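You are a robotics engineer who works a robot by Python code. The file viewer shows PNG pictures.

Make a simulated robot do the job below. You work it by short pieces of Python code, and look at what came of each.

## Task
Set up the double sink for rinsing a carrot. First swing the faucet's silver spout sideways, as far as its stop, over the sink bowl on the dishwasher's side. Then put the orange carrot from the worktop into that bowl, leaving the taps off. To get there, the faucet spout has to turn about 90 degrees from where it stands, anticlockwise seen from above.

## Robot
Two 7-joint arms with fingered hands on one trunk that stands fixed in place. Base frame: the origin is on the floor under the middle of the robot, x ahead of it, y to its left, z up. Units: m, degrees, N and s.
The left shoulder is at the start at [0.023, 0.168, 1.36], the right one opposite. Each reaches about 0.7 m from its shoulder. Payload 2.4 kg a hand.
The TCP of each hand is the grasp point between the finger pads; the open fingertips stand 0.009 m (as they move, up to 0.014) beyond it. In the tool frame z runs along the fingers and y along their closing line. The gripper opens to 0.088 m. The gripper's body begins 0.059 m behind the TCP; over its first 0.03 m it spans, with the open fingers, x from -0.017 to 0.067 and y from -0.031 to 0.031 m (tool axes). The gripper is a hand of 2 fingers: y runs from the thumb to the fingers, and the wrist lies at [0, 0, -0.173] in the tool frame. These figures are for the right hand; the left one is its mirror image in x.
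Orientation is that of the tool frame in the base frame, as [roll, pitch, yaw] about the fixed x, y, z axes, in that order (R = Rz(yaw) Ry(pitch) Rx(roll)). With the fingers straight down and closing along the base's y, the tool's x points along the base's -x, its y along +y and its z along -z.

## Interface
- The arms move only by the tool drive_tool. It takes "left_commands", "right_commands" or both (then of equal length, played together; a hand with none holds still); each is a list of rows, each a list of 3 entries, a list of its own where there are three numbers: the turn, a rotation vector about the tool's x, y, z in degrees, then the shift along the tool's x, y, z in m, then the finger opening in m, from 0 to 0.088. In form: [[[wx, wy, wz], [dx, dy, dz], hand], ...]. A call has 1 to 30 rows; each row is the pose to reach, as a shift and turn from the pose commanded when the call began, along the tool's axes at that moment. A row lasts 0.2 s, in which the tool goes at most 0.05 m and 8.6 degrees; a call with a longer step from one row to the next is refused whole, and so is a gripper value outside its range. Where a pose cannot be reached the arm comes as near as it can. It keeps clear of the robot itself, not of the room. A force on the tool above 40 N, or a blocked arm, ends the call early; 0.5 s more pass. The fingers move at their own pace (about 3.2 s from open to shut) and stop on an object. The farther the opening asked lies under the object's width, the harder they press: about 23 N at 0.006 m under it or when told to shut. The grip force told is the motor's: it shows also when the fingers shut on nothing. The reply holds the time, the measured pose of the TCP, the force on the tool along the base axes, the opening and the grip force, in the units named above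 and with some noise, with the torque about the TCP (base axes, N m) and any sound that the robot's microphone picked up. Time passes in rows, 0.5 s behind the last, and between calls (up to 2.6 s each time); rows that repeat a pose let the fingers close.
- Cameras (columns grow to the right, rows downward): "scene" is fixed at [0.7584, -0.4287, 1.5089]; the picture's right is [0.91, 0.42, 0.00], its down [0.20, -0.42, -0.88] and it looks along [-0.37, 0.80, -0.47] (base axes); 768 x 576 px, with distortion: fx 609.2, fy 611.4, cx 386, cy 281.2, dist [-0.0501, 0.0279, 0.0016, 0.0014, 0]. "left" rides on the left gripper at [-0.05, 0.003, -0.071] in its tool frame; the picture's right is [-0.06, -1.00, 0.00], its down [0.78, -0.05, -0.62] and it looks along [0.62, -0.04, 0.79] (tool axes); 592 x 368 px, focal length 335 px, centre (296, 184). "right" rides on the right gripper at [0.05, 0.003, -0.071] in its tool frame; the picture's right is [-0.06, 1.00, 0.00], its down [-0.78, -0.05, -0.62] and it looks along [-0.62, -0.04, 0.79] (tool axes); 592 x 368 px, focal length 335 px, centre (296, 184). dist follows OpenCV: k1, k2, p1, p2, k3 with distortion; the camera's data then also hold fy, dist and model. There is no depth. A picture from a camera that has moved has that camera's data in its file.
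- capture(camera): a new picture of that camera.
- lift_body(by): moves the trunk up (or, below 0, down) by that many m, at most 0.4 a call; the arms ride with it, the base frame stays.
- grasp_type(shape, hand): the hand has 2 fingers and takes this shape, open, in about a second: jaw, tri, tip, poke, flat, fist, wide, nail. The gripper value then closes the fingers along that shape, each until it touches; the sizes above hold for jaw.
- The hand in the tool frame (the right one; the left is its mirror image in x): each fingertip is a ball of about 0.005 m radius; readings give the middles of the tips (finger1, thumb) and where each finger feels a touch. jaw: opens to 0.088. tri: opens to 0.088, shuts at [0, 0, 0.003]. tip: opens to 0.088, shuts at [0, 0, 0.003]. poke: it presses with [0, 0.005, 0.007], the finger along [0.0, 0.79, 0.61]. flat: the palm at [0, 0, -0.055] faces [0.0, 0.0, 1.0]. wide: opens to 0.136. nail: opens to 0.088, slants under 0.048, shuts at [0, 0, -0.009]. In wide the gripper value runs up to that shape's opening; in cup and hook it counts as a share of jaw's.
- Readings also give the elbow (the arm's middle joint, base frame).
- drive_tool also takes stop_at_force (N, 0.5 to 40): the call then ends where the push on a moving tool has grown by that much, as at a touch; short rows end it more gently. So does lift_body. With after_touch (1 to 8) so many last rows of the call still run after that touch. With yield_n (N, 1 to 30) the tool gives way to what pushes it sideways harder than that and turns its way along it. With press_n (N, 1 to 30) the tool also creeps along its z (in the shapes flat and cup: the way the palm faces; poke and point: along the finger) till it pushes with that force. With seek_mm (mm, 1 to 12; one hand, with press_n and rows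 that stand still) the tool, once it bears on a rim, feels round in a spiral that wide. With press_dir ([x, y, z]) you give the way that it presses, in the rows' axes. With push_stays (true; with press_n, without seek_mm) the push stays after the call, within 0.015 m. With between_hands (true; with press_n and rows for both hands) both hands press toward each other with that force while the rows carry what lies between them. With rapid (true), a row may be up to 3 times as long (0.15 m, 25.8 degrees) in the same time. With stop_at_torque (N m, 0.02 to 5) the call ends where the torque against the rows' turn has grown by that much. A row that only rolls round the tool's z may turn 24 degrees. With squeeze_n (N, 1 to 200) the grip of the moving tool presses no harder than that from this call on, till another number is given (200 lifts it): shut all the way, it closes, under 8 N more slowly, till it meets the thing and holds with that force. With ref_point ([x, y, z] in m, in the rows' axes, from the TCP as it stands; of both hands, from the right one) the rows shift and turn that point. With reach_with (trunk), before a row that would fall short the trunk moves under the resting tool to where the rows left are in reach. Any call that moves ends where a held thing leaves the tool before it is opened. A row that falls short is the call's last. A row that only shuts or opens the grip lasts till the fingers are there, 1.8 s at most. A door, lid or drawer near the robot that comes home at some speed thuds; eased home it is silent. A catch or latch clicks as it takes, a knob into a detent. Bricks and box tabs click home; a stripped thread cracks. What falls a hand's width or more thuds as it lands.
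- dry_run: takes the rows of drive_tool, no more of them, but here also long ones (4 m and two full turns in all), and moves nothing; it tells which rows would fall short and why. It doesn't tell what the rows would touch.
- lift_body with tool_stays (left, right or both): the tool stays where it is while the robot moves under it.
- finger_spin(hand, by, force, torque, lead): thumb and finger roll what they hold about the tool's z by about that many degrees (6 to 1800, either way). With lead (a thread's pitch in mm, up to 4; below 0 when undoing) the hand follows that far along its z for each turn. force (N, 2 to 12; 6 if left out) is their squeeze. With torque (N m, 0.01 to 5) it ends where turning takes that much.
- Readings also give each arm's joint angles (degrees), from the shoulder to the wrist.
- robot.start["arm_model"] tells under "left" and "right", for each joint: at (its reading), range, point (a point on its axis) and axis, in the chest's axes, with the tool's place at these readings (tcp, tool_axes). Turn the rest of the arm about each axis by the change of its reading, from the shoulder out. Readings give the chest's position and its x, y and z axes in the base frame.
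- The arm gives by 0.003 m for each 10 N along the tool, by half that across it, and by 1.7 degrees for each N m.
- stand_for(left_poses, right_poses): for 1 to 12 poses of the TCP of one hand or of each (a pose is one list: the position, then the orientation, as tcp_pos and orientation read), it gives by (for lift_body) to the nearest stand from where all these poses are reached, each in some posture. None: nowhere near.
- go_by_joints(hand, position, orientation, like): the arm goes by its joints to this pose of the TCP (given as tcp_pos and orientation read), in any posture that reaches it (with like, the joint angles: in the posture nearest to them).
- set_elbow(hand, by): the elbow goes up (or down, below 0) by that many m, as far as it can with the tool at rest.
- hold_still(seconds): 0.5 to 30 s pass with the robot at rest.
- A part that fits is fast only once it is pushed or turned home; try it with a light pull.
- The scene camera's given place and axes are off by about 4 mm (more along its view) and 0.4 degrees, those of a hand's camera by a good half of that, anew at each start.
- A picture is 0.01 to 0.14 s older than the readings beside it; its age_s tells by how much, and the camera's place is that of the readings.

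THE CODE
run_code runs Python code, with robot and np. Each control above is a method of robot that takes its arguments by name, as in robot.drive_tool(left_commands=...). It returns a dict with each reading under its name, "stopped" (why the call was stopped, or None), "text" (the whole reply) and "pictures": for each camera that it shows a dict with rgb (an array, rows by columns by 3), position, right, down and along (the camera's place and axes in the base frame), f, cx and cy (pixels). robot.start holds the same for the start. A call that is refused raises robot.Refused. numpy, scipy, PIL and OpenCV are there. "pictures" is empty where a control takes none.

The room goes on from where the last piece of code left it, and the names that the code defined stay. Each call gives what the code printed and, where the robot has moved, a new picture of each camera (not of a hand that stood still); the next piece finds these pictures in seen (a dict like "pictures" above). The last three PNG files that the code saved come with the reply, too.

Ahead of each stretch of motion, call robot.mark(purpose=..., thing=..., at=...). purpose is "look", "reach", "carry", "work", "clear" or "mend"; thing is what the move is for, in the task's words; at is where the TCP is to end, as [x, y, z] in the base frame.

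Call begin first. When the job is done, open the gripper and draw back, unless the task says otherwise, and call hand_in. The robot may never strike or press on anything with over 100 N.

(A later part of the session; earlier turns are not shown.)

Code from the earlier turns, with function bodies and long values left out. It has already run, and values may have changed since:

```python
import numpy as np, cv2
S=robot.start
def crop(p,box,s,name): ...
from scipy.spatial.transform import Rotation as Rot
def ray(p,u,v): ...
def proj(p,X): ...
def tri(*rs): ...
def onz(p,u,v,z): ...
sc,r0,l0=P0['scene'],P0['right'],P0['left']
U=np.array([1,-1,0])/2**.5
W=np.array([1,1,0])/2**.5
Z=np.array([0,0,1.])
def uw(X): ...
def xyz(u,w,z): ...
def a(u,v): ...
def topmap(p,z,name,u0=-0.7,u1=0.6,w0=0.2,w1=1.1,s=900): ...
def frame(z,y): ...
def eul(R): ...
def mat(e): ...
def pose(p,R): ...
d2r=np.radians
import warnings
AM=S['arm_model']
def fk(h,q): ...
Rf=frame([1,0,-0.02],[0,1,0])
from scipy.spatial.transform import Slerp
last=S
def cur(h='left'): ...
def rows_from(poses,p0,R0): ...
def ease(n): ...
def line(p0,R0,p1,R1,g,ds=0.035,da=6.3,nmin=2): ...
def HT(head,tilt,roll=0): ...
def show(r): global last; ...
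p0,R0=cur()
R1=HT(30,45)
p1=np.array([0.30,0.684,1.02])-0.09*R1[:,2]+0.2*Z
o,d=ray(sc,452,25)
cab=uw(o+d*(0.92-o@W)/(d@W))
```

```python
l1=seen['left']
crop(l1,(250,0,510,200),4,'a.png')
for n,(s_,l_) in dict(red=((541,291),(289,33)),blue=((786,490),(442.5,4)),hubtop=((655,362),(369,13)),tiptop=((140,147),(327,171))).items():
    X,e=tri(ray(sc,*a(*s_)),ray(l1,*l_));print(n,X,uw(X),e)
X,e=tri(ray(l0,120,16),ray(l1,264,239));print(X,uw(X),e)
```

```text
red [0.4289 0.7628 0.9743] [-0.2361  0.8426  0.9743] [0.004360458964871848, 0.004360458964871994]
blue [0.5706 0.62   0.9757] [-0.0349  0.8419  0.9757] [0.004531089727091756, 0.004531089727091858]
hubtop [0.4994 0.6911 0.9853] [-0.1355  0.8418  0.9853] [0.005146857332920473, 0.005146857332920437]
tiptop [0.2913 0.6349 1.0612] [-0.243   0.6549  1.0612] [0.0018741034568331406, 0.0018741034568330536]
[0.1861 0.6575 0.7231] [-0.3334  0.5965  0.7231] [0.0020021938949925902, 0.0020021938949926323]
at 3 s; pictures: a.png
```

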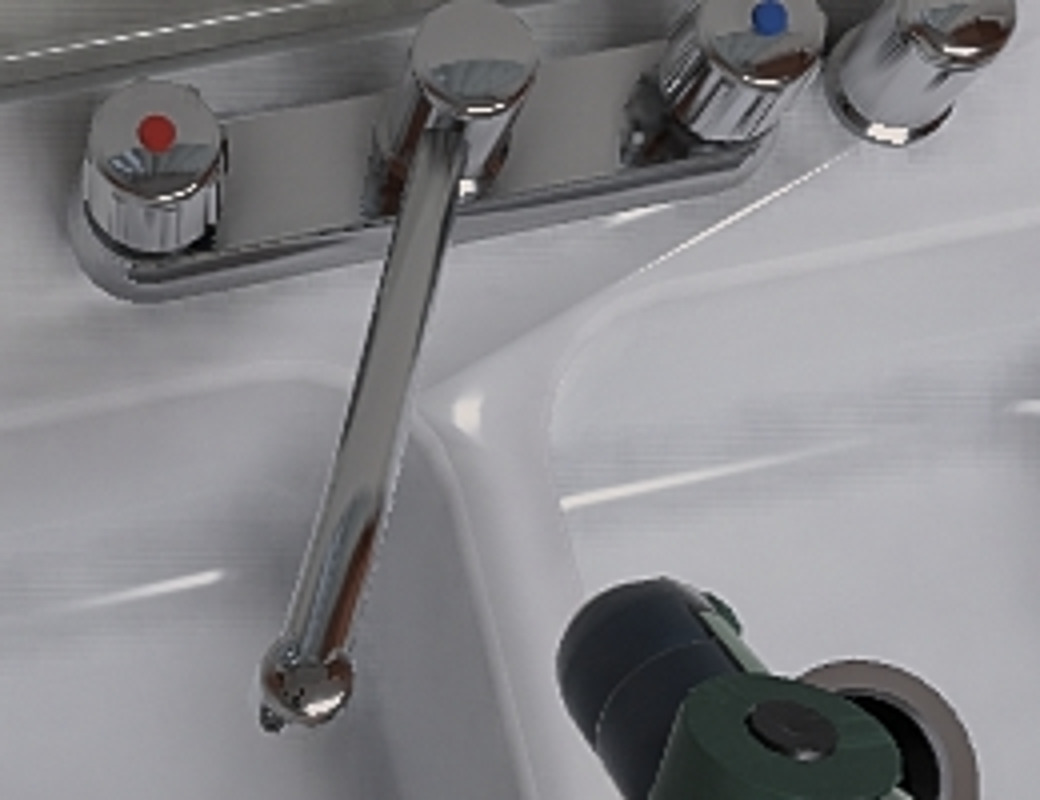

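```python
robot.mark(purpose='reach',thing="faucet's silver spout",at=[0.243,0.650,1.096])
show(robot.lift_body(by=-0.19))
```

```text
clock: 6.0
left_tcp_pos: [0.2434, 0.6508, 1.0957]
left_orientation: [-180.0, 44.5, -150.3]
left_force: [1.0, -0.6, -0.5]
left_torque: [0.01, 0.0, -0.01]
left_opening: 0.0481
left_grasp_force: 0.0
left_shape: jaw
left_fingertips: [[-0.0002, 0.0291, 0.0036], [-0.0001, -0.0287, 0.0043]]
left_joint angles: [54.0, 119.9, -67.5, 79.6, -59.5, 37.0, -103.7]
left_elbow: [-0.0448, 0.4163, 1.2488]
right_tcp_pos: [0.3575, 0.0302, 1.1188]
right_orientation: [-179.9, 0.0, -179.9]
right_force: [1.0, -0.6, 0.0]
right_torque: [0.0, -0.01, 0.01]
right_opening: 0.0879
right_grasp_force: 0.1
right_shape: jaw
right_fingertips: [[-0.0002, 0.0496, 0.0034], [0.0, -0.0501, 0.0031]]
right_joint angles: [94.7, 10.6, -64.8, 94.5, 93.1, -115.2, -5.2]
right_elbow: [0.307, -0.1961, 1.1861]
trunk travel left (down, up): [-0.399, 0.451]
chest position: [0.0184, 0.0015, 1.1709]
chest axes: [[0.9978, -0.0001, -0.0659], [0.0, 1.0, -0.002], [0.0659, 0.002, 0.9978]]
at 6 s; pictures: scene, right, left
```

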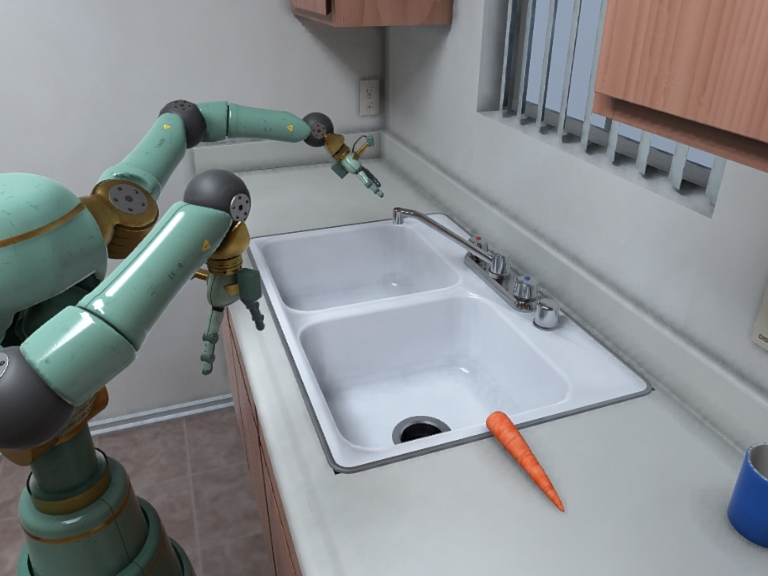

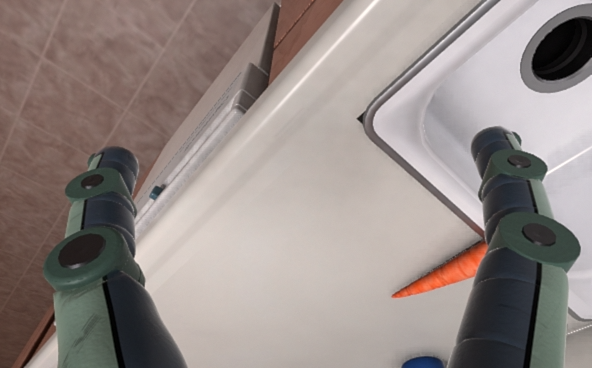

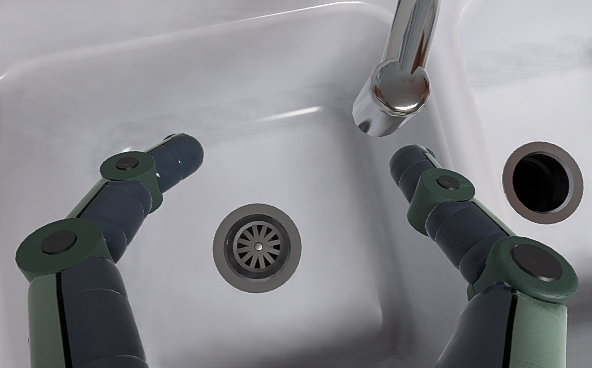

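```python
l2=seen['left'];r2=seen['right']
print(tri(ray(l2,400,86),ray(l1,327,171)),tri(ray(l2,400,86),ray(sc,*a(140,147))))
print('nozzle dia',59/334.6*((np.array([0.291,0.635,1.06])-l2['position'])@l2['along']),'tube',40/334.6*((np.array([0.31,0.64,1.052])-l2['position'])@l2['along']))
print('tube pts',onz(l2,407,55,1.052),onz(l2,419,2,1.052))
X,e=tri(ray(l2,543,182),ray(r0,498,15),ray(r2,563,48),ray(sc,421,433));print('drain',uw(X),e)
X,e=tri(ray(r0,369,206.5),ray(r2,392,296),ray(sc,563,511));print('ctip',uw(X),e)
X,e=tri(ray(r0,337,52.5),ray(r2,358,119),ray(sc,335,473));print('corner',uw(X),e)
p0,R0=cur()
for q in [(183,152),(410,165),(125,163),(447,183),(58,243),(536,262)]:
    o,d=ray(l2,*q);o=R0.T@(o-p0);d=R0.T@d
    print(q,[o+d*(x-o[0])/d[0] for x in (0,-0.007)])
```

```text
(array([0.2919, 0.6363, 1.067 ]), [0.00039955499482008703, 0.000399554994820151]) (array([0.2919, 0.635 , 1.0621]), [0.0027373818479076635, 0.002737381847907763])
nozzle dia 0.022541512492528375 tube 0.016508071727435736
tube pts [0.3134 0.6397 1.052 ] [0.3366 0.6473 1.052 ]
drain [0.0599 0.5878 0.7432] [0.004890245607274512, 0.002346048165315003, 0.004615626322318638, 0.002636430698975053]
ctip [0.4185 0.6204 0.9138] [0.002001702172048365, 0.0012090322406969629, 0.002878184985081066]
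corner [0.2624 0.3746 0.9143] [0.0014581067220287539, 0.00197179226917777, 0.003030546500409031]
(183, 152) [array([0.    , 0.0307, 0.0022]), array([-0.007 ,  0.0269, -0.0083])]
(410, 165) [array([ 0.    , -0.0296,  0.0018]), array([-0.007 , -0.0249, -0.0087])]
(125, 163) [array([ 0.    ,  0.0432, -0.004 ]), array([-0.007 ,  0.0377, -0.0136])]
(447, 183) [array([ 0.    , -0.0371, -0.0055]), array([-0.007 , -0.0313, -0.0149])]
(58, 243) [array([ 0.    ,  0.045 , -0.0302]), array([-0.007 ,  0.0392, -0.0361])]
(536, 262) [array([ 0.    , -0.0461, -0.0299]), array([-0.007 , -0.039 , -0.0358])]
at 6 s; pictures: none, as the robot has not moved
```

```python
PV=np.array([0.499,0.692,0]);RR=0.188
def cage(al,g=0.028,back=0.009):
    s=(al-15)/90
    t=np.array([np.cos(d2r(al)),np.sin(d2r(al)),0])
    z=HT(26+44*s,45+11*s)[:,2]
    R=frame(z,np.cross(t,z))
    C=PV-RR*t+1.053*Z
    return C+back*z,R,g
def shoulder():
    A=np.array(last['chest axes']).T
    return np.array(last['chest position'])+A@np.array(AM['left']['point'][1])
for al in (15,45,75,95,105,110):
    p,R,g=cage(al);print(al,p,R[:,1],np.linalg.norm(p-0.173*R[:,2]-shoulder()))
def bez(P,R0,R1,n,g0,g1=None):
    from math import comb
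    sl=Slerp([0,1],Rot.from_matrix([R0,R1]));k=len(P)-1
    g1=g0 if g1 is None else g1
    return [(sum(comb(k,i)*s**i*(1-s)**(k-i)*P[i] for i in range(k+1)),sl(min(s,1)).as_matrix(),g0+(g1-g0)*s) for s in ease(n)]
pc,Rc,_=cage(15.2)
app=bez([p0,pc+np.array([-0.028,-0.008,0.045]),pc],R0,Rc,6,0.048,0.036)
app[-1]=(app[-1][0],app[-1][1],0.028)
dr=robot.dry_run(left_commands=rows_from(app+[cage(al) for al in np.arange(20,111,5)],p0,R0));print(dr['text'])
if 'every row is in reach' in dr['text']:
    robot.mark(purpose='reach',thing="faucet's silver spout",at=[float(x) for x in pc])
    show(robot.drive_tool(left_commands=rows_from(app,p0,R0)))
```

```text
15 [0.3231 0.6461 1.0466] [-0.2542  0.9488  0.1874] 0.46149866506845416
45 [0.3712 0.5635 1.0471] [-0.7045  0.7045 -0.0856] 0.39245862414412697
75 [0.4544 0.5163 1.0475] [-0.8854  0.2373 -0.3996] 0.4162240813454461
95 [0.5185 0.5114 1.0478] [-0.8139 -0.0712 -0.5767] 0.4769063696882443
105 [0.5502 0.5174 1.048 ] [-0.7358 -0.1972 -0.6478] 0.5146955127310162
110 [0.5656 0.5225 1.048 ] [-0.6899 -0.2511 -0.679 ] 0.5346024665929465
left hand would fall short: row 25 (row 25: joint 5 at its end (1 is at the shoulder); short by 0.008 m and 2.0 degrees; no clear posture reaches the last pose from here; it does with the tool turned by [0.0, -17.0, -25.0] degrees about the base axes; with reach_with the robot looks for a place from which the rows are in reach)
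left fingertips at the last pose, as now bent (base frame): [[0.548, 0.521, 1.027], [0.588, 0.535, 1.067]]
at 6 s; pictures: scene
```

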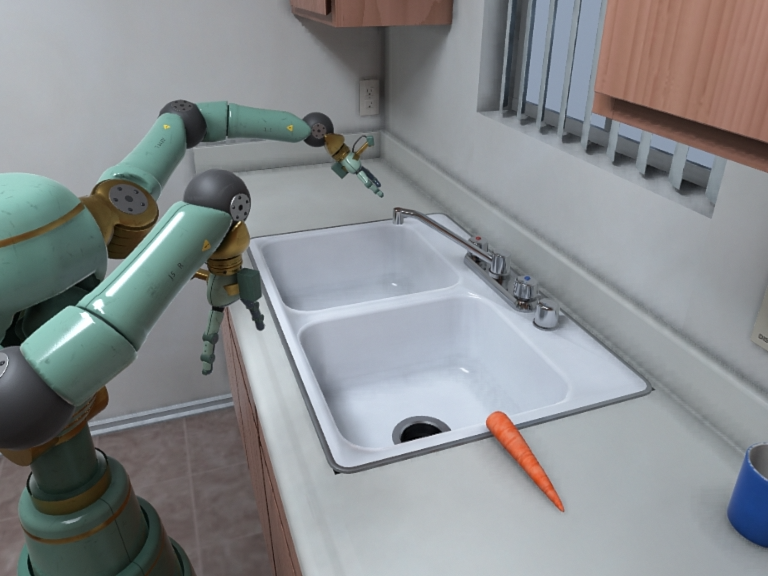

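```python
NZ=np.array([0.292,0.6355,0]);t0=(PV-NZ)/np.linalg.norm(PV-NZ);n0=np.array([t0[1],-t0[0],0]);AL0=np.degrees(np.arctan2(t0[1],t0[0]));print(AL0)
for q in [(140,147),(140,215),(170,167),(195,170),(218,172),(250,187),(300,215),(610,392)]:
    o,d=ray(sc,*a(*q));X=o+d*((PV-o)@n0)/(d@n0);print(q,(PV-X)@t0,X[2])
sc2=robot.capture(camera='scene')['pictures']['scene']
tips=[p0+R0@np.array(f) for f in last['left_fingertips']];print(proj(sc2,np.array(tips)))
crop(sc2,(350,160,450,240),10,'a.png')
FT=np.array([0,0.029,0.0036])
def guide(al,off=0.0135,dz=-0.002,g=0.048,r=0.192):
    s=(al-15)/90
    t=np.array([np.cos(d2r(al)),np.sin(d2r(al)),0]);n=np.array([t[1],-t[0],0])
    R=HT(27+25*s,45+5*s)
    return PV-r*t+(1.053+dz)*Z-off*n-R@FT,R,g
for al in (15,45,75,95,105,110,114):
    p,R,g=guide(al);print(al,p,np.linalg.norm(p-0.173*R[:,2]-shoulder()))
pc,Rc,_=guide(AL0,off=0.024)
app=bez([p0,pc+np.array([-0.028,-0.008,0.045]),pc],R0,Rc,5,0.048)
print(robot.dry_run(left_commands=rows_from(app+[guide(al) for al in list(np.arange(20,111,5))+[113]],p0,R0))['text'])
```

```text
15.266828447328232
(140, 147) 0.21734843480086366 1.0605977748108442
(140, 215) 0.21708037368462885 1.0309207041046815
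(170, 167) 0.20492555744285718 1.0527524420452599
(195, 170) 0.19464967924083826 1.0521339320155045
(218, 172) 0.18522094553719604 1.0518961273728678
(250, 187) 0.1720002570674192 1.0462768402287903
(300, 215) 0.1512504173982581 1.0355017182759367
(610, 392) 0.020939900182859333 0.9665169985820994
[[380.7398 183.4525]
 [383.0907 193.0098]]
15 [0.3209 0.6284 1.0535] 0.4429521763589227
45 [0.3683 0.5406 1.0535] 0.3793975076174685
75 [0.4543 0.4872 1.0534] 0.39982273915431515
95 [0.5225 0.4785 1.0533] 0.45459459545943215
105 [0.5568 0.483  1.0533] 0.4889059664931682
110 [0.5736 0.4874 1.0533] 0.5069984418967185
114 [0.5868 0.492  1.0533] 0.5217440659558122
every row is in reach
left fingertips at the last pose, as now bent (base frame): [[0.563, 0.512, 1.052], [0.61, 0.479, 1.052]]
at 6 s; pictures: scene, a.png
```

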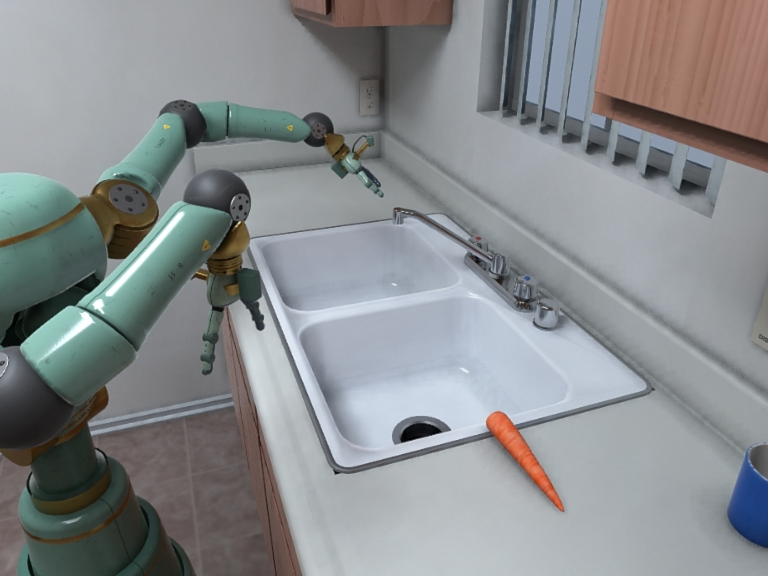

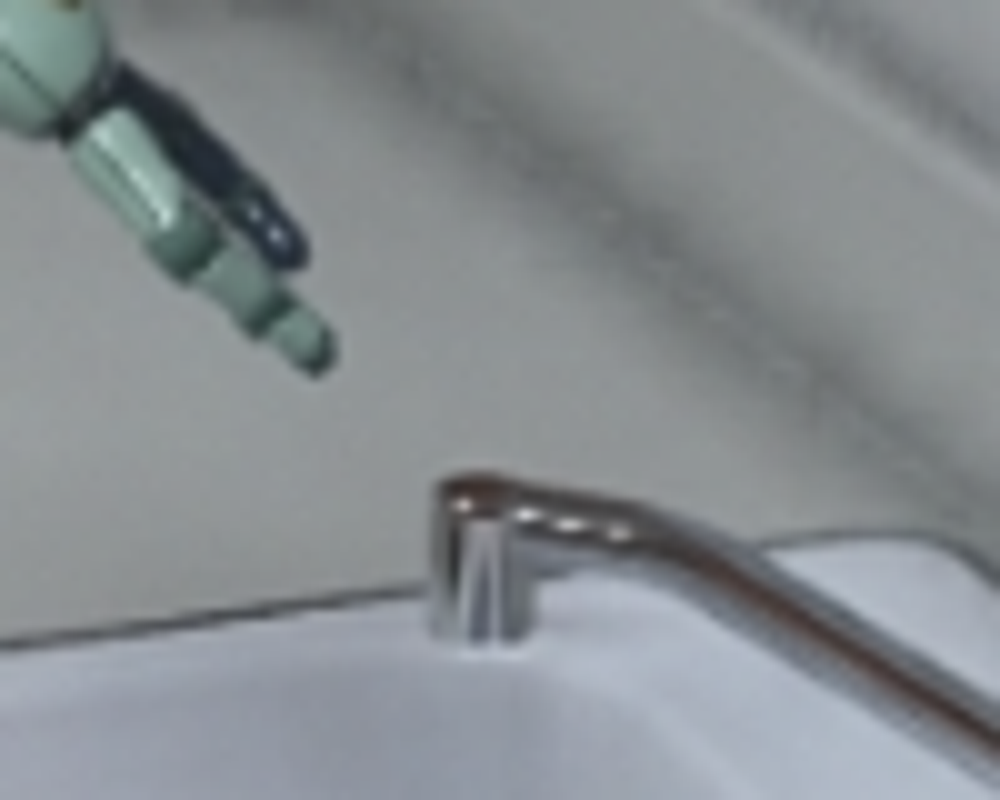

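```python
p0,R0=cur()
pc,Rc,_=guide(AL0,off=0.024,dz=-0.004)
app=bez([p0,pc+np.array([-0.028,-0.008,0.045]),pc],R0,Rc,5,0.048)
robot.mark(purpose='reach',thing="faucet's silver spout",at=[float(x) for x in pc])
show(robot.drive_tool(left_commands=rows_from(app,p0,R0)));print(pc)
s_=robot.capture(camera='scene')['pictures']['scene'];crop(s_,(350,160,450,240),10,'a.png')
```

```text
clock: 7.6
left_tcp_pos: [0.3191, 0.6386, 1.0516]
left_orientation: [-179.8, 45.6, -152.7]
left_force: [-0.2, -1.0, 0.0]
left_torque: [0.01, 0.01, 0.02]
left_opening: 0.0481
left_grasp_force: 0.0
left_shape: jaw
left_fingertips: [[-0.0002, 0.0291, 0.0036], [-0.0001, -0.0287, 0.0043]]
left_joint angles: [44.1, 107.6, -59.4, 75.2, -67.4, 31.3, -96.4]
left_elbow: [0.0085, 0.4322, 1.2234]
right_tcp_pos: [0.3566, 0.0311, 1.1187]
right_orientation: [-179.9, -0.1, -179.9]
right_force: [-0.6, 0.2, -0.4]
right_torque: [0.01, 0.03, 0.0]
right_opening: 0.0879
right_grasp_force: 0.1
right_shape: jaw
right_fingertips: [[-0.0002, 0.0496, 0.0034], [0.0, -0.0501, 0.0031]]
right_joint angles: [94.6, 10.7, -64.8, 94.6, 93.1, -115.2, -5.2]
right_elbow: [0.308, -0.1941, 1.1845]
left joints allow a turn about the tool's z of: [80.0, -350.0]
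trunk travel left (down, up): [-0.399, 0.451]
chest position: [0.0188, 0.0016, 1.1708]
chest axes: [[0.9978, -0.0002, -0.0662], [0.0, 1.0, -0.0021], [0.0662, 0.0021, 0.9978]]
[0.3184 0.6376 1.0515]
at 8 s; pictures: scene, left, a.png
```

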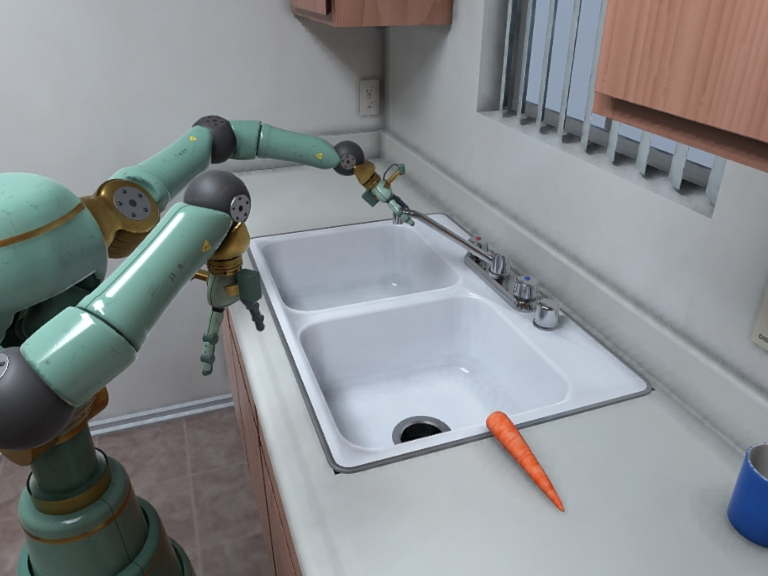

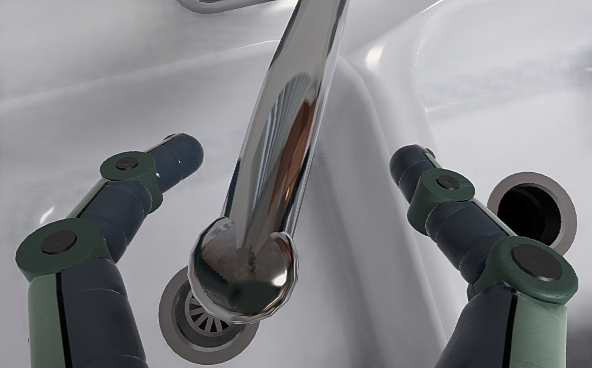

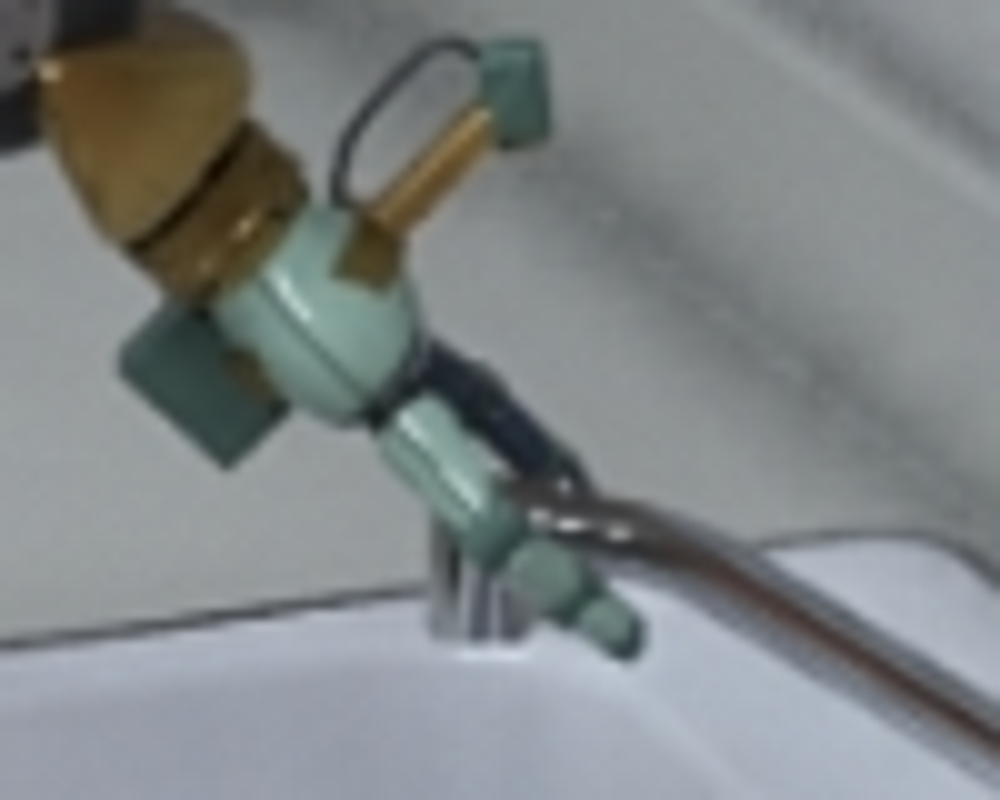

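```python
p0,R0=cur()
als=AL0-3+(95-AL0+3)*ease(24)
arc=[guide(al,dz=-0.003) for al in als]
robot.mark(purpose='work',thing="faucet's silver spout",at=[float(x) for x in guide(105)[0]])
show(robot.drive_tool(left_commands=rows_from(arc,p0,R0)));print(arc[-1][0])
s_=robot.capture(camera='scene')['pictures']['scene'];crop(s_,(420,190,580,340),6,'a.png')
```

```text
clock: 12.9
left_tcp_pos: [0.5233, 0.4782, 1.0504]
left_orientation: [179.6, 49.1, -130.8]
left_force: [-0.9, -0.4, -1.4]
left_torque: [0.01, -0.03, 0.04]
left_opening: 0.049
left_grasp_force: 0.1
left_shape: jaw
left_fingertips: [[-0.0002, 0.0291, 0.0036], [-0.0001, -0.0287, 0.0043]]
left_touch: [[-0.004, 0.0271, 0.0037], -]
left_joint angles: [61.1, 54.0, -35.1, 73.6, -156.3, 79.0, -38.0]
left_elbow: [0.1927, 0.3763, 1.0977]
right_tcp_pos: [0.3565, 0.0315, 1.1188]
right_orientation: [-179.8, -0.1, -179.9]
right_force: [0.7, 0.6, 0.2]
right_torque: [0.03, 0.0, 0.02]
right_opening: 0.0879
right_grasp_force: 0.1
right_shape: jaw
right_fingertips: [[-0.0002, 0.0496, 0.0034], [0.0, -0.0501, 0.0031]]
right_joint angles: [94.7, 10.5, -64.8, 94.8, 93.3, -115.3, -4.8]
right_elbow: [0.3049, -0.1928, 1.1851]
left joints allow a turn about the tool's z of: [150.0, -210.0]
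trunk travel left (down, up): [-0.399, 0.451]
chest position: [0.0189, 0.0017, 1.1697]
chest axes: [[0.9977, -0.0001, -0.0675], [0.0, 1.0, -0.0016], [0.0675, 0.0016, 0.9977]]
[0.5225 0.4785 1.0523]
at 13 s; pictures: scene, left, a.png
```

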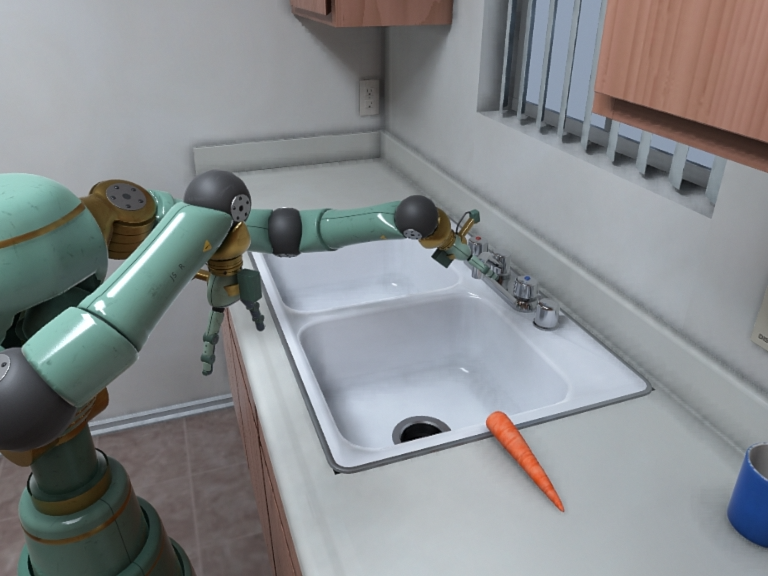

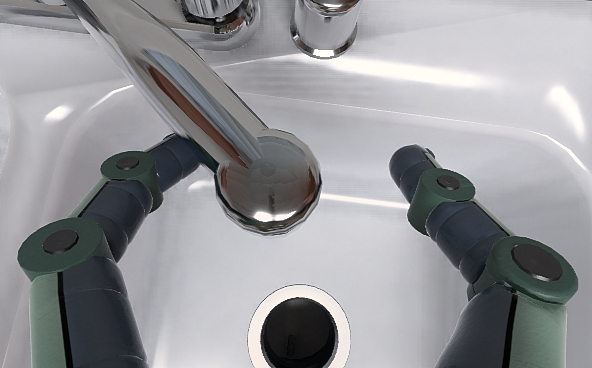

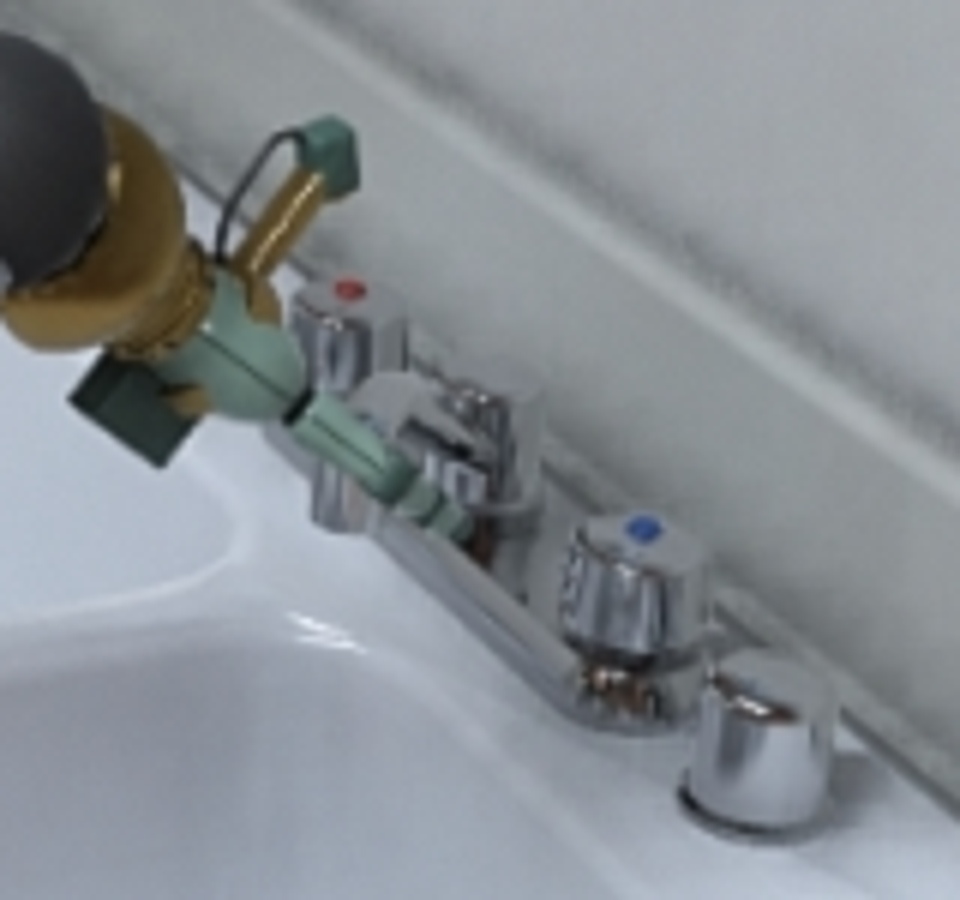

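```python
def spout_angle(pic,q,z=1.063):
    X=onz(pic,*q,z);v=PV-X;return X,np.degrees(np.arctan2(v[1],v[0])),np.hypot(v[0],v[1])
print(spout_angle(seen['left'],(268,178)))
p0,R0=cur()
def guide2(al,dz):
    t=np.array([np.cos(d2r(al)),np.sin(d2r(al)),0]);n=np.array([t[1],-t[0],0])
    return PV-0.193*t+(1.053+dz)*Z-0.0135*n-R0@FT,R0,0.048
als=list(np.arange(96.3,103,1.3))+list(np.arange(103.7,114.5,0.7))
arc=[guide2(al,min(-0.0005,-0.005+0.0012*(i+1))) for i,al in enumerate(als)]
dr=robot.dry_run(left_commands=rows_from(arc,p0,R0));print(dr['text'])
if 'every row is in reach' in dr['text']:
    show(robot.drive_tool(left_commands=rows_from(arc,p0,R0),stop_at_force=4))
```

```text
(array([0.5133, 0.4787, 1.063 ]), np.float64(93.84340425207895), np.float64(0.21374318179840784))
every row is in reach
left fingertips at the last pose, as now bent (base frame): [[0.566, 0.512, 1.053], [0.61, 0.474, 1.053]]
clock: 15.9
left_tcp_pos: [0.5601, 0.483, 1.0544]
left_orientation: [179.6, 49.0, -130.8]
left_force: [-1.4, -1.3, 0.1]
left_torque: [0.01, 0.01, 0.08]
left_opening: 0.05
left_grasp_force: 0.0
left_shape: jaw
left_fingertips: [[0.0007, 0.0296, 0.0043], [-0.0001, -0.0287, 0.0043]]
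left_touch: [[-0.003, 0.0291, 0.007], -]
left_joint angles: [76.7, 49.3, -53.8, 55.7, -150.6, 70.4, -37.5]
left_elbow: [0.2279, 0.3582, 1.1276]
right_tcp_pos: [0.3564, 0.0316, 1.1188]
right_orientation: [-179.9, -0.1, -179.9]
right_force: [-0.5, 0.0, -0.1]
right_torque: [0.03, -0.01, -0.01]
right_opening: 0.0879
right_grasp_force: 0.1
right_shape: jaw
right_fingertips: [[-0.0002, 0.0496, 0.0034], [0.0, -0.0501, 0.0031]]
right_joint angles: [94.7, 10.4, -64.8, 94.7, 93.2, -115.3, -4.8]
right_elbow: [0.3072, -0.1938, 1.1896]
left joints allow a turn about the tool's z of: [140.0, -210.0]
trunk travel left (down, up): [-0.399, 0.451]
chest position: [0.0187, 0.0013, 1.1697]
chest axes: [[0.9977, -0.0001, -0.0673], [0.0, 1.0, -0.0013], [0.0673, 0.0013, 0.9977]]
stopped in row 13 (left hand): the force on the tool changed by as much as was asked; the commanded pose now lies on the row's line, as far along as the tool got
at 16 s; pictures: scene, left
```

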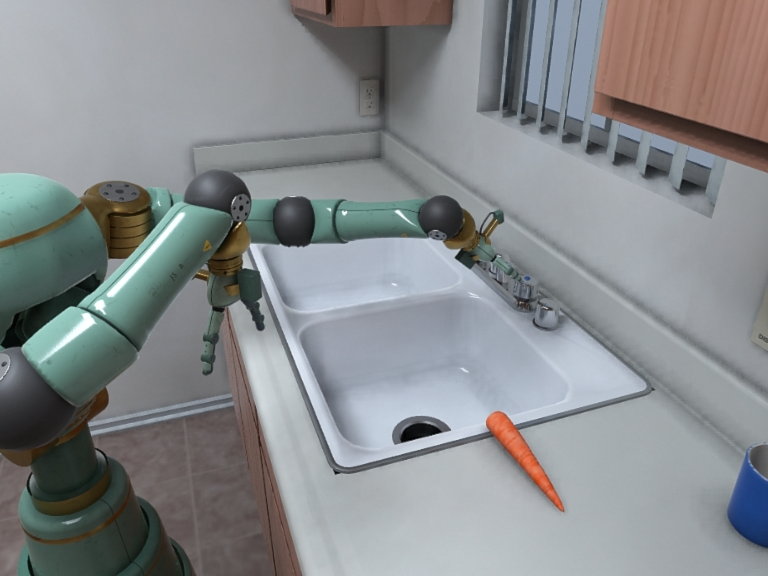

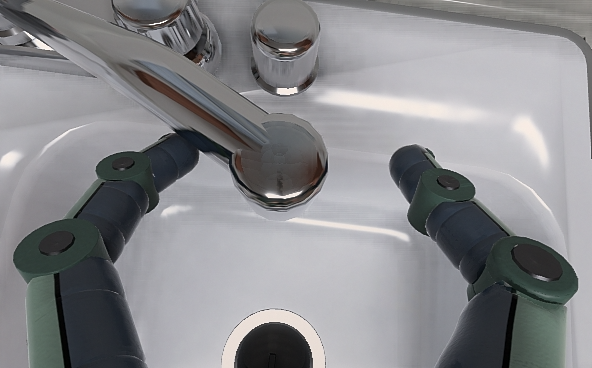

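```python
l3=seen['left']
X,al,r=spout_angle(l3,(279,156));print(X,uw(X),al,al-AL0,r)
def carrot_mask(p):
    im=np.array(p['rgb']).astype(float);R_,G_,B_=im[...,0],im[...,1],im[...,2]
    m=((R_-G_>55)&(R_-B_>75)).astype(np.uint8)
    n,lab,st,_=cv2.connectedComponentsWithStats(m);return lab==1+np.argmax(st[1:,4])
def axis_plane(p,m):
    vs,us=np.nonzero(m);P=np.stack([us,vs],1).astype(float);c=P.mean(0);w,v=np.linalg.eigh(np.cov((P-c).T));d=v[:,1]
    o,d1=ray(p,*(c+30*d));_,d2=ray(p,*(c-30*d));n=np.cross(d1,d2);return o,n/np.linalg.norm(n),c,d
scm=dict(sc);im=np.array(sc['rgb']).copy();im[:380]=0;im[:,:450]=0;scm['rgb']=im
ms,mr=carrot_mask(scm),carrot_mask(r0)
pl=[axis_plane(sc,ms),axis_plane(r0,mr)]
for u in (0.26,0.27,0.28,0.29,0.30,0.31,0.33,0.36,0.39,0.41):
    X=np.linalg.solve(np.array([pl[0][1],pl[1][1],U]),[pl[0][0]@pl[0][1],pl[1][0]@pl[1][1],u])
    q=proj(sc,X)[0];d=pl[0][3];nn=np.array([-d[1],d[0]]);ss=np.arange(-25,25,0.1)
    wd=sum(ms[int(round((q+s*nn)[1])),int(round((q+s*nn)[0]))] for s in ss)*0.1
    print(uw(X),wd/610*((X-sc['position'])@sc['along']))
print('head end',uw(onz(r0,350+770/8-.44,130+200/8-.44,0.932)))
topmap(r0,0.745,'a.png',u0=-0.2,u1=0.4,w0=0.3,w1=0.9,s=1200)
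topmap(l1,0.745,'b.png',u0=-0.2,u1=0.4,w0=0.3,w1=0.9,s=1200)
topmap(sc,0.745,'c.png',u0=-0.2,u1=0.4,w0=0.3,w1=0.9,s=1200)
```

```text
[0.5574 0.4853 1.063 ] [0.0509 0.7373 1.063 ] 105.77713404755939 90.51030560023115 0.214741602532786
[0.26   0.5935 0.9589] 0.0
[0.27   0.5941 0.9576] 0.0
[0.28   0.5947 0.9564] 0.024014331535629856
[0.29   0.5953 0.9552] 0.02879930572415255
[0.3    0.5959 0.9539] 0.02853581248757124
[0.31   0.5965 0.9527] 0.028139585357792783
[0.33   0.5977 0.9502] 0.025270396990133785
[0.36   0.5996 0.9465] 0.019488485316830204
[0.39   0.6014 0.9428] 0.015846028935332317
[0.41   0.6026 0.9403] 0.011314151958716507
head end [0.2544 0.6144 0.932 ]
at 16 s; pictures: a.png, b.png, c.png
```

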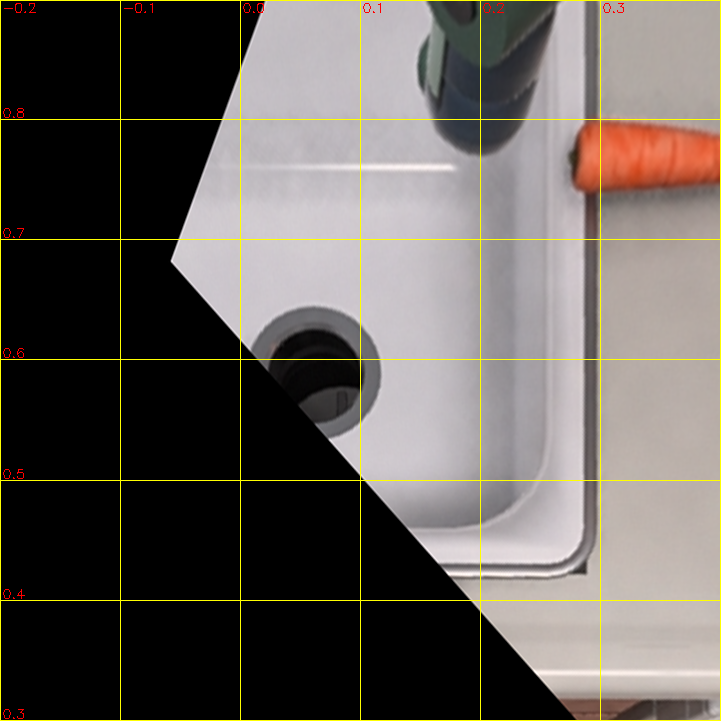

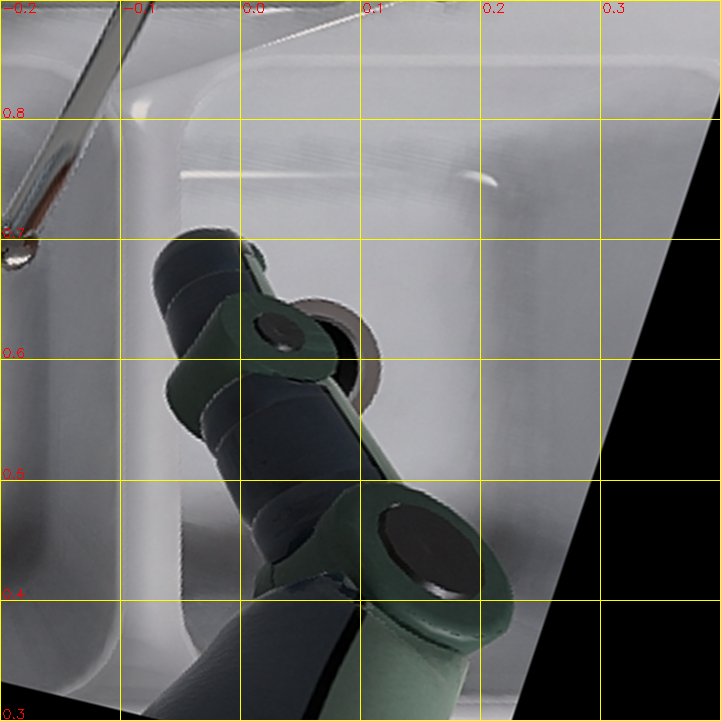

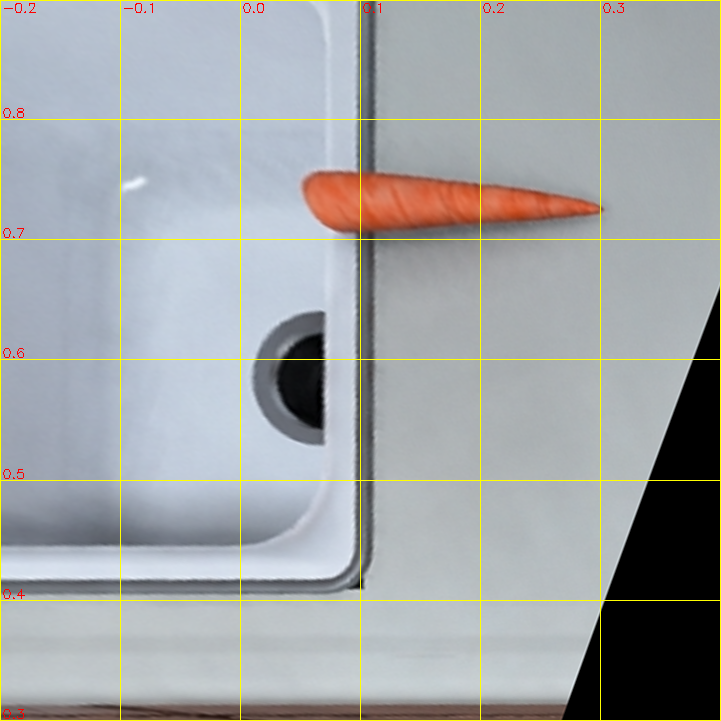

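```python
def fkj(q,h='left'):
    m=AM[h];R=np.eye(3);t=np.zeros(3);pts=[];axs=[]
    for i in range(7):
        p=np.array(m['point'][i]);ax=np.array(m['axis'][i]);ax=ax/np.linalg.norm(ax)
        pts.append(R@p+t);axs.append(R@ax)
        Ri=cv2.Rodrigues(ax*d2r(q[i]-m['at'][i]))[0]
        t=R@(p-Ri@p)+t;R=R@Ri
    P=R@np.array(m['tcp'])+t;pts=np.array(pts);axs=np.array(axs)
    return P,R@np.array(m['tool_axes']).T,pts,np.vstack([np.cross(axs,P-pts).T,axs.T])
def chest(by):
    x=np.interp(-by,[0,0.1,0.19,0.3,0.4,0.5],[0.0065,0.0115,0.0187,0.0325,0.0495,0.0735])
    return np.array([x,0.0016,1.36+by]),Rot.from_euler('y',0.015+(x-0.0065)/0.235).as_matrix()
LIM=np.array(AM['left']['range'])
def track(q,poses,ch,sub=4):
    q=np.array(q,float);c,A=ch;out=[]
    for p,R,_ in poses:
        pt=A.T@(p-c);Rt=A.T@R
        for k in range(sub+3):
            P,Rr,pts,J=fkj(q)
            e=np.r_[pt-P,Rot.from_matrix(Rt@Rr.T).as_rotvec()]/max(1,sub-k)
            q=np.clip(q+np.degrees(J.T@np.linalg.solve(J@J.T+1e-5*np.eye(6),e)),LIM[:,0],LIM[:,1])
        out.append((q.copy(),fkj(q)[2]@A.T+c))
    return out
o=track(S['left_joint angles'],line(np.array(S['left_tcp_pos']),mat(S['left_orientation']),p1,R1,0),chest(0));print(o[-1][0],o[-1][1][3],'real [63.6,115.3,-69,78.8,-73.6,43.9,-96.8] [-0.0532,0.4264,1.4088]')
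o=track([44.1,107.6,-59.4,75.2,-67.4,31.3,-96.4],[guide(al,dz=-0.003) for al in np.linspace(12,95,24)],chest(-0.19));print(o[-1][0],o[-1][1][3],'real [61.1,54,-35.1,73.6,-156.3,79,-38] [0.1927,0.3763,1.0977]')
o=track([61.1,54,-35.1,73.6,-156.3,79,-38],arc[:10],chest(-0.19));print(o[-1][0],o[-1][1][3],last['left_joint angles'],last['left_elbow'])
```

```text
[ 65.3332 113.5684 -69.9787  76.768  -74.3166  44.218  -97.3834] [-0.0496  0.4252  1.4055] real [63.6,115.3,-69,78.8,-73.6,43.9,-96.8] [-0.0532,0.4264,1.4088]
[  60.3418   51.8814  -32.0485   71.5132 -158.516    78.2571  -40.0772] [0.1967 0.3709 1.0913] real [61.1,54,-35.1,73.6,-156.3,79,-38] [0.1927,0.3763,1.0977]
[  71.1511   44.336   -38.1041   53.4826 -160.2741   71.7717  -43.7651] [0.2327 0.344  1.1112] [76.7, 49.3, -53.8, 55.7, -150.6, 70.4, -37.5] [0.2279, 0.3582, 1.1276]
at 16 s; pictures: none, as the robot has not moved
```

```python
def rbox(u,w,u0,u1,w0,w1,r):
    qx=np.abs(u-(u0+u1)/2)-((u1-u0)/2-r);qy=np.abs(w-(w0+w1)/2)-((w1-w0)/2-r)
    return -(np.hypot(np.maximum(qx,0),np.maximum(qy,0))+np.minimum(np.maximum(qx,qy),0)-r)
def env(X):
    u,w,z=X@U,X@W,X[:,2]
    h=np.maximum.reduce([rbox(u,w,-0.105,0.232,0.405,0.765,0.06),rbox(u,w,-0.5,-0.15,0.405,0.765,0.06),0.29-w,0*w])
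    d=np.where((h<=0)&(z<0.92),z-0.92,np.hypot(h,np.maximum(z-0.92,0)))
    sp=np.vstack([np.linspace([0.557,0.485,1.03],[0.557,0.485,1.055],3),np.linspace([0.549,0.514,1.054],[0.505,0.67,0.968],12)])
    return np.minimum(d,np.linalg.norm(X[:,None]-sp,axis=2).min(1)-0.011)
def clear(pts,p,R):
    L=lambda a,b,n=10:np.linspace(a,b,n)
    T=lambda v:p+np.atleast_2d(v)@R.T
    return dict(up=(env(L(pts[1],pts[3]))-0.047).min(),fore=(env(L(pts[3],pts[5]))-np.linspace(0.045,0.036,10)).min(),
      box=env(T([[0.05,s,z] for s in(-.02,.02) for z in(-.075,-.115)])).min(),cam=env(T([-0.06,0,-0.078]))[0]-0.018)
def GR(th,ph):
    z=(-Z*np.cos(d2r(th))+U*np.sin(d2r(th)))*np.cos(d2r(ph))+W*np.sin(d2r(ph));return frame(z,W)
G=xyz(0.296,0.616,0.927)
for by in (-0.27,-0.31,-0.35):
    c,A=chest(by);sh=c+A@np.array(AM['left']['point'][1])
    print(by,sh)
    for th in (25,30,35,40,45):
        print('  ',th,[round(float(np.linalg.norm(G-0.175*GR(th,ph)[:,2]-sh)),3) for ph in (5,10,15,20,25)])
p0,R0=cur();q0=last['left_joint angles']
Rg=GR(33,16);print(Rg,uw(Rg[:,1]))
pre=G-0.05*Rg[:,2]+0.12*Z
way=bez([p0,p0-0.07*R0[:,2]+0.02*Z,xyz(0.12,0.60,1.11),pre],R0,Rg,14,0.048)
o=track(q0,way,chest(-0.19))
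for (q,pts),(p,R,_) in zip(o,way): print(q.round(0),pts[3],round(np.linalg.norm(pts[5]-pts[1]),3))
```

```text
-0.27 [0.0448 0.1671 1.0888]
   25 [0.547, 0.535, 0.523, 0.513, 0.504]
   30 [0.539, 0.527, 0.516, 0.506, 0.496]
   35 [0.532, 0.52, 0.509, 0.499, 0.49]
   40 [0.527, 0.514, 0.503, 0.493, 0.484]
   45 [0.522, 0.509, 0.498, 0.488, 0.479]
-0.31 [0.0502 0.1671 1.0485]
   25 [0.542, 0.53, 0.519, 0.508, 0.498]
   30 [0.535, 0.522, 0.511, 0.5, 0.491]
   35 [0.527, 0.515, 0.504, 0.493, 0.483]
   40 [0.521, 0.508, 0.497, 0.486, 0.477]
   45 [0.515, 0.502, 0.491, 0.48, 0.471]
-0.35 [0.057  0.1671 1.008 ]
   25 [0.54, 0.528, 0.516, 0.505, 0.495]
   30 [0.532, 0.52, 0.508, 0.497, 0.487]
   35 [0.524, 0.512, 0.5, 0.489, 0.479]
   40 [0.517, 0.504, 0.493, 0.482, 0.472]
   45 [0.51, 0.498, 0.486, 0.475, 0.465]
[[-0.593   0.5736  0.5651]
 [ 0.593   0.7859 -0.1753]
 [-0.5446  0.2312 -0.8062]] [-0.1501  0.9613  0.2312]
[  77.   50.  -54.   57. -149.   70.  -41.] [0.2211 0.361  1.13  ] 0.483
[  76.   53.  -53.   63. -146.   71.  -44.] [0.2117 0.3699 1.1314] 0.473
[  76.   56.  -53.   68. -142.   72.  -49.] [0.2021 0.3782 1.1334] 0.462
[  76.   58.  -52.   73. -139.   72.  -53.] [0.1936 0.3851 1.1358] 0.451
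[  76.   60.  -52.   77. -135.   73.  -58.] [0.1874 0.3898 1.138 ] 0.44
[  76.   61.  -52.   81. -131.   73.  -64.] [0.1847 0.3919 1.1398] 0.432
[  77.   60.  -52.   83. -127.   73.  -70.] [0.1865 0.3908 1.1408] 0.427
[  77.   58.  -52.   83. -123.   74.  -77.] [0.1932 0.3861 1.1412] 0.427
[  79.   56.  -53.   81. -121.   74.  -83.] [0.2043 0.3776 1.1413] 0.431
[  80.   52.  -54.   78. -118.   74.  -90.] [0.2188 0.3652 1.1418] 0.44
[  82.   47.  -54.   72. -116.   74.  -97.] [0.2349 0.3492 1.1434] 0.453
[  83.   42.  -55.   65. -114.   74. -105.] [0.251  0.3302 1.1467] 0.468
[  85.   36.  -56.   57. -113.   73. -112.] [0.2658 0.3092 1.1519] 0.483
[  88.   31.  -56.   48. -112.   72. -119.] [0.2781 0.2877 1.1588] 0.497
at 16 s; pictures: none, as the robot has not moved
```

```python
Rg=GR(34,16);ch=chest(-0.30)
qg=track(o[-1][0],[(G-0.05*Rg[:,2],Rg,0),(G,Rg,0)],ch)[-1];print(qg[0],qg[1][3],clear(qg[1],G,Rg))
def swivel(q,pz,ch,dz):
    c,A=ch;z0=(fkj(q)[2]@A.T+c)[3,2]
    for i in range(200):
        if (fkj(q)[2]@A.T+c)[3,2]-z0>=dz: break
        n=np.linalg.svd(fkj(q)[3])[2][-1]
        if (fkj(q+n)[2]@A.T)[3,2]<(fkj(q-n)[2]@A.T)[3,2]: n=-n
        q=track(q+2*n,[pz],ch,sub=1)[-1][0]
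    return q
def RZ(d): return Rot.from_euler('z',d,degrees=True).as_matrix()
def carry(pl,Rp,n=16):
    return bez([G,G+0.10*Z-0.03*Rg[:,2],xyz(pl@U+0.05,0.58,1.02),pl],Rg,Rp,n,0)
for nm,(u,w,yaw) in dict(B0=(0.04,0.675,10),B1=(0.02,0.67,25),B2=(0.0,0.645,42),B3=(-0.015,0.615,60),C=(-0.03,0.59,80),A=(0.155,0.59,85)).items():
    pl=xyz(u,w,0.762);Rp=RZ(yaw)@Rg;cw=carry(pl,Rp)
    o1=track(qg[0],cw[:8],ch)
    for dz in (0,0.04,0.08):
        q=swivel(o1[-1][0],cw[7],ch,dz);o2=track(q,cw[8:],ch)
        cl=[clear(x[1],p,R) for x,(p,R,_) in zip(o2,cw[8:])]
        print(nm,dz,o2[-1][0].round(0),uw(o2[-1][1][3]),round(np.linalg.norm(o2[-1][1][5]-o2[-1][1][1]),3),{k:round(float(min(c_[k] for c_ in cl)),3) for k in cl[0]})
```

```text
[  86.3507   27.4952  -55.6802   42.0293 -112.4308   64.9247 -122.1395] [0.2974 0.2718 1.0275] {'up': np.float64(0.060547703054728605), 'fore': np.float64(0.0625477030547286), 'box': np.float64(0.03725513228914204), 'cam': np.float64(0.08471149512153077)}
B0 0 [  52.   60.  -51.   54.  -89.   43. -140.] [-0.1559  0.3965  0.9629] 0.488 {'up': -0.004, 'fore': -0.026, 'box': 0.042, 'cam': 0.092}
B0 0.04 [  68.   63.  -82.   54.  -71.   34. -143.] [-0.1543  0.4065  0.9925] 0.488 {'up': 0.026, 'fore': -0.016, 'box': 0.042, 'cam': 0.092}
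B0 0.08 [  81.   63. -105.   54.  -54.   28. -148.] [-0.1472  0.4126  1.012 ] 0.488 {'up': 0.045, 'fore': -0.007, 'box': 0.042, 'cam': 0.092}
B1 0 [  51.   67.  -58.   67. -105.   36. -106.] [-0.1822  0.3922  0.9764] 0.465 {'up': 0.009, 'fore': -0.026, 'box': 0.034, 'cam': 0.093}
B1 0.04 [  73.   69.  -92.   67.  -94.   27. -103.] [-0.1761  0.403   1.0078] 0.465 {'up': 0.041, 'fore': -0.016, 'box': 0.034, 'cam': 0.093}
B1 0.08 [  90.   67. -119.   67.  -84.   20. -103.] [-0.165   0.4103  1.0305] 0.465 {'up': 0.064, 'fore': -0.008, 'box': 0.034, 'cam': 0.093}
B2 0 [  49.   73.  -63.   82. -130.   41.  -62.] [-0.2061  0.3858  0.9917] 0.428 {'up': 0.025, 'fore': -0.023, 'box': 0.034, 'cam': 0.107}
B2 0.04 [  74.   74.  -95.   82. -128.   35.  -55.] [-0.1988  0.3953  1.0175] 0.428 {'up': 0.051, 'fore': -0.015, 'box': 0.034, 'cam': 0.107}
B2 0.08 [  96.   72. -124.   82. -127.   29.  -47.] [-0.1869  0.4033  1.041 ] 0.428 {'up': 0.074, 'fore': -0.007, 'box': 0.034, 'cam': 0.107}
B3 0 [  50.   75.  -66.   93. -143.   55.  -32.] [-0.2135  0.3834  0.9974] 0.397 {'up': 0.03, 'fore': -0.017, 'box': 0.048, 'cam': 0.095}
B3 0.04 [  75.   76.  -97.   93. -141.   51.  -26.] [-0.2056  0.3926  1.0212] 0.397 {'up': 0.054, 'fore': -0.008, 'box': 0.048, 'cam': 0.095}
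B3 0.08 [  97.   74. -125.   93. -140.   47.  -19.] [-0.1944  0.4003  1.0431] 0.397 {'up': 0.076, 'fore': -0.001, 'box': 0.048, 'cam': 0.095}
C 0 [  51.   74.  -68.   98. -145.   72.  -12.] [-0.2074  0.3856  0.9933] 0.383 {'up': 0.026, 'fore': -0.017, 'box': 0.062, 'cam': 0.08}
C 0.04 [  76.   74.  -99.   98. -141.   68.   -6.] [-0.1986  0.3958  1.0197] 0.383 {'up': 0.053, 'fore': -0.004, 'box': 0.062, 'cam': 0.08}
C 0.08 [  97.   72. -125.   98. -138.   63.    0.] [-0.1864  0.4037  1.0431] 0.383 {'up': 0.076, 'fore': 0.008, 'box': 0.062, 'cam': 0.08}
A 0 [  66.   35.  -67.   65. -152.   86.  -14.] [-0.0317  0.3935  0.9442] 0.468 {'up': -0.023, 'fore': -0.025, 'box': 0.035, 'cam': 0.024}
A 0.04 [  79.   37.  -94.   65. -135.   79.   -4.] [-0.0254  0.4078  0.986 ] 0.468 {'up': 0.019, 'fore': 0.002, 'box': 0.035, 'cam': 0.024}
A 0.08 [  91.   34. -117.   65. -120.   71.    2.] [-0.0096  0.4112  1.0211] 0.468 {'up': 0.054, 'fore': 0.002, 'box': 0.035, 'cam': 0.024}
at 16 s; pictures: none, as the robot has not moved
```

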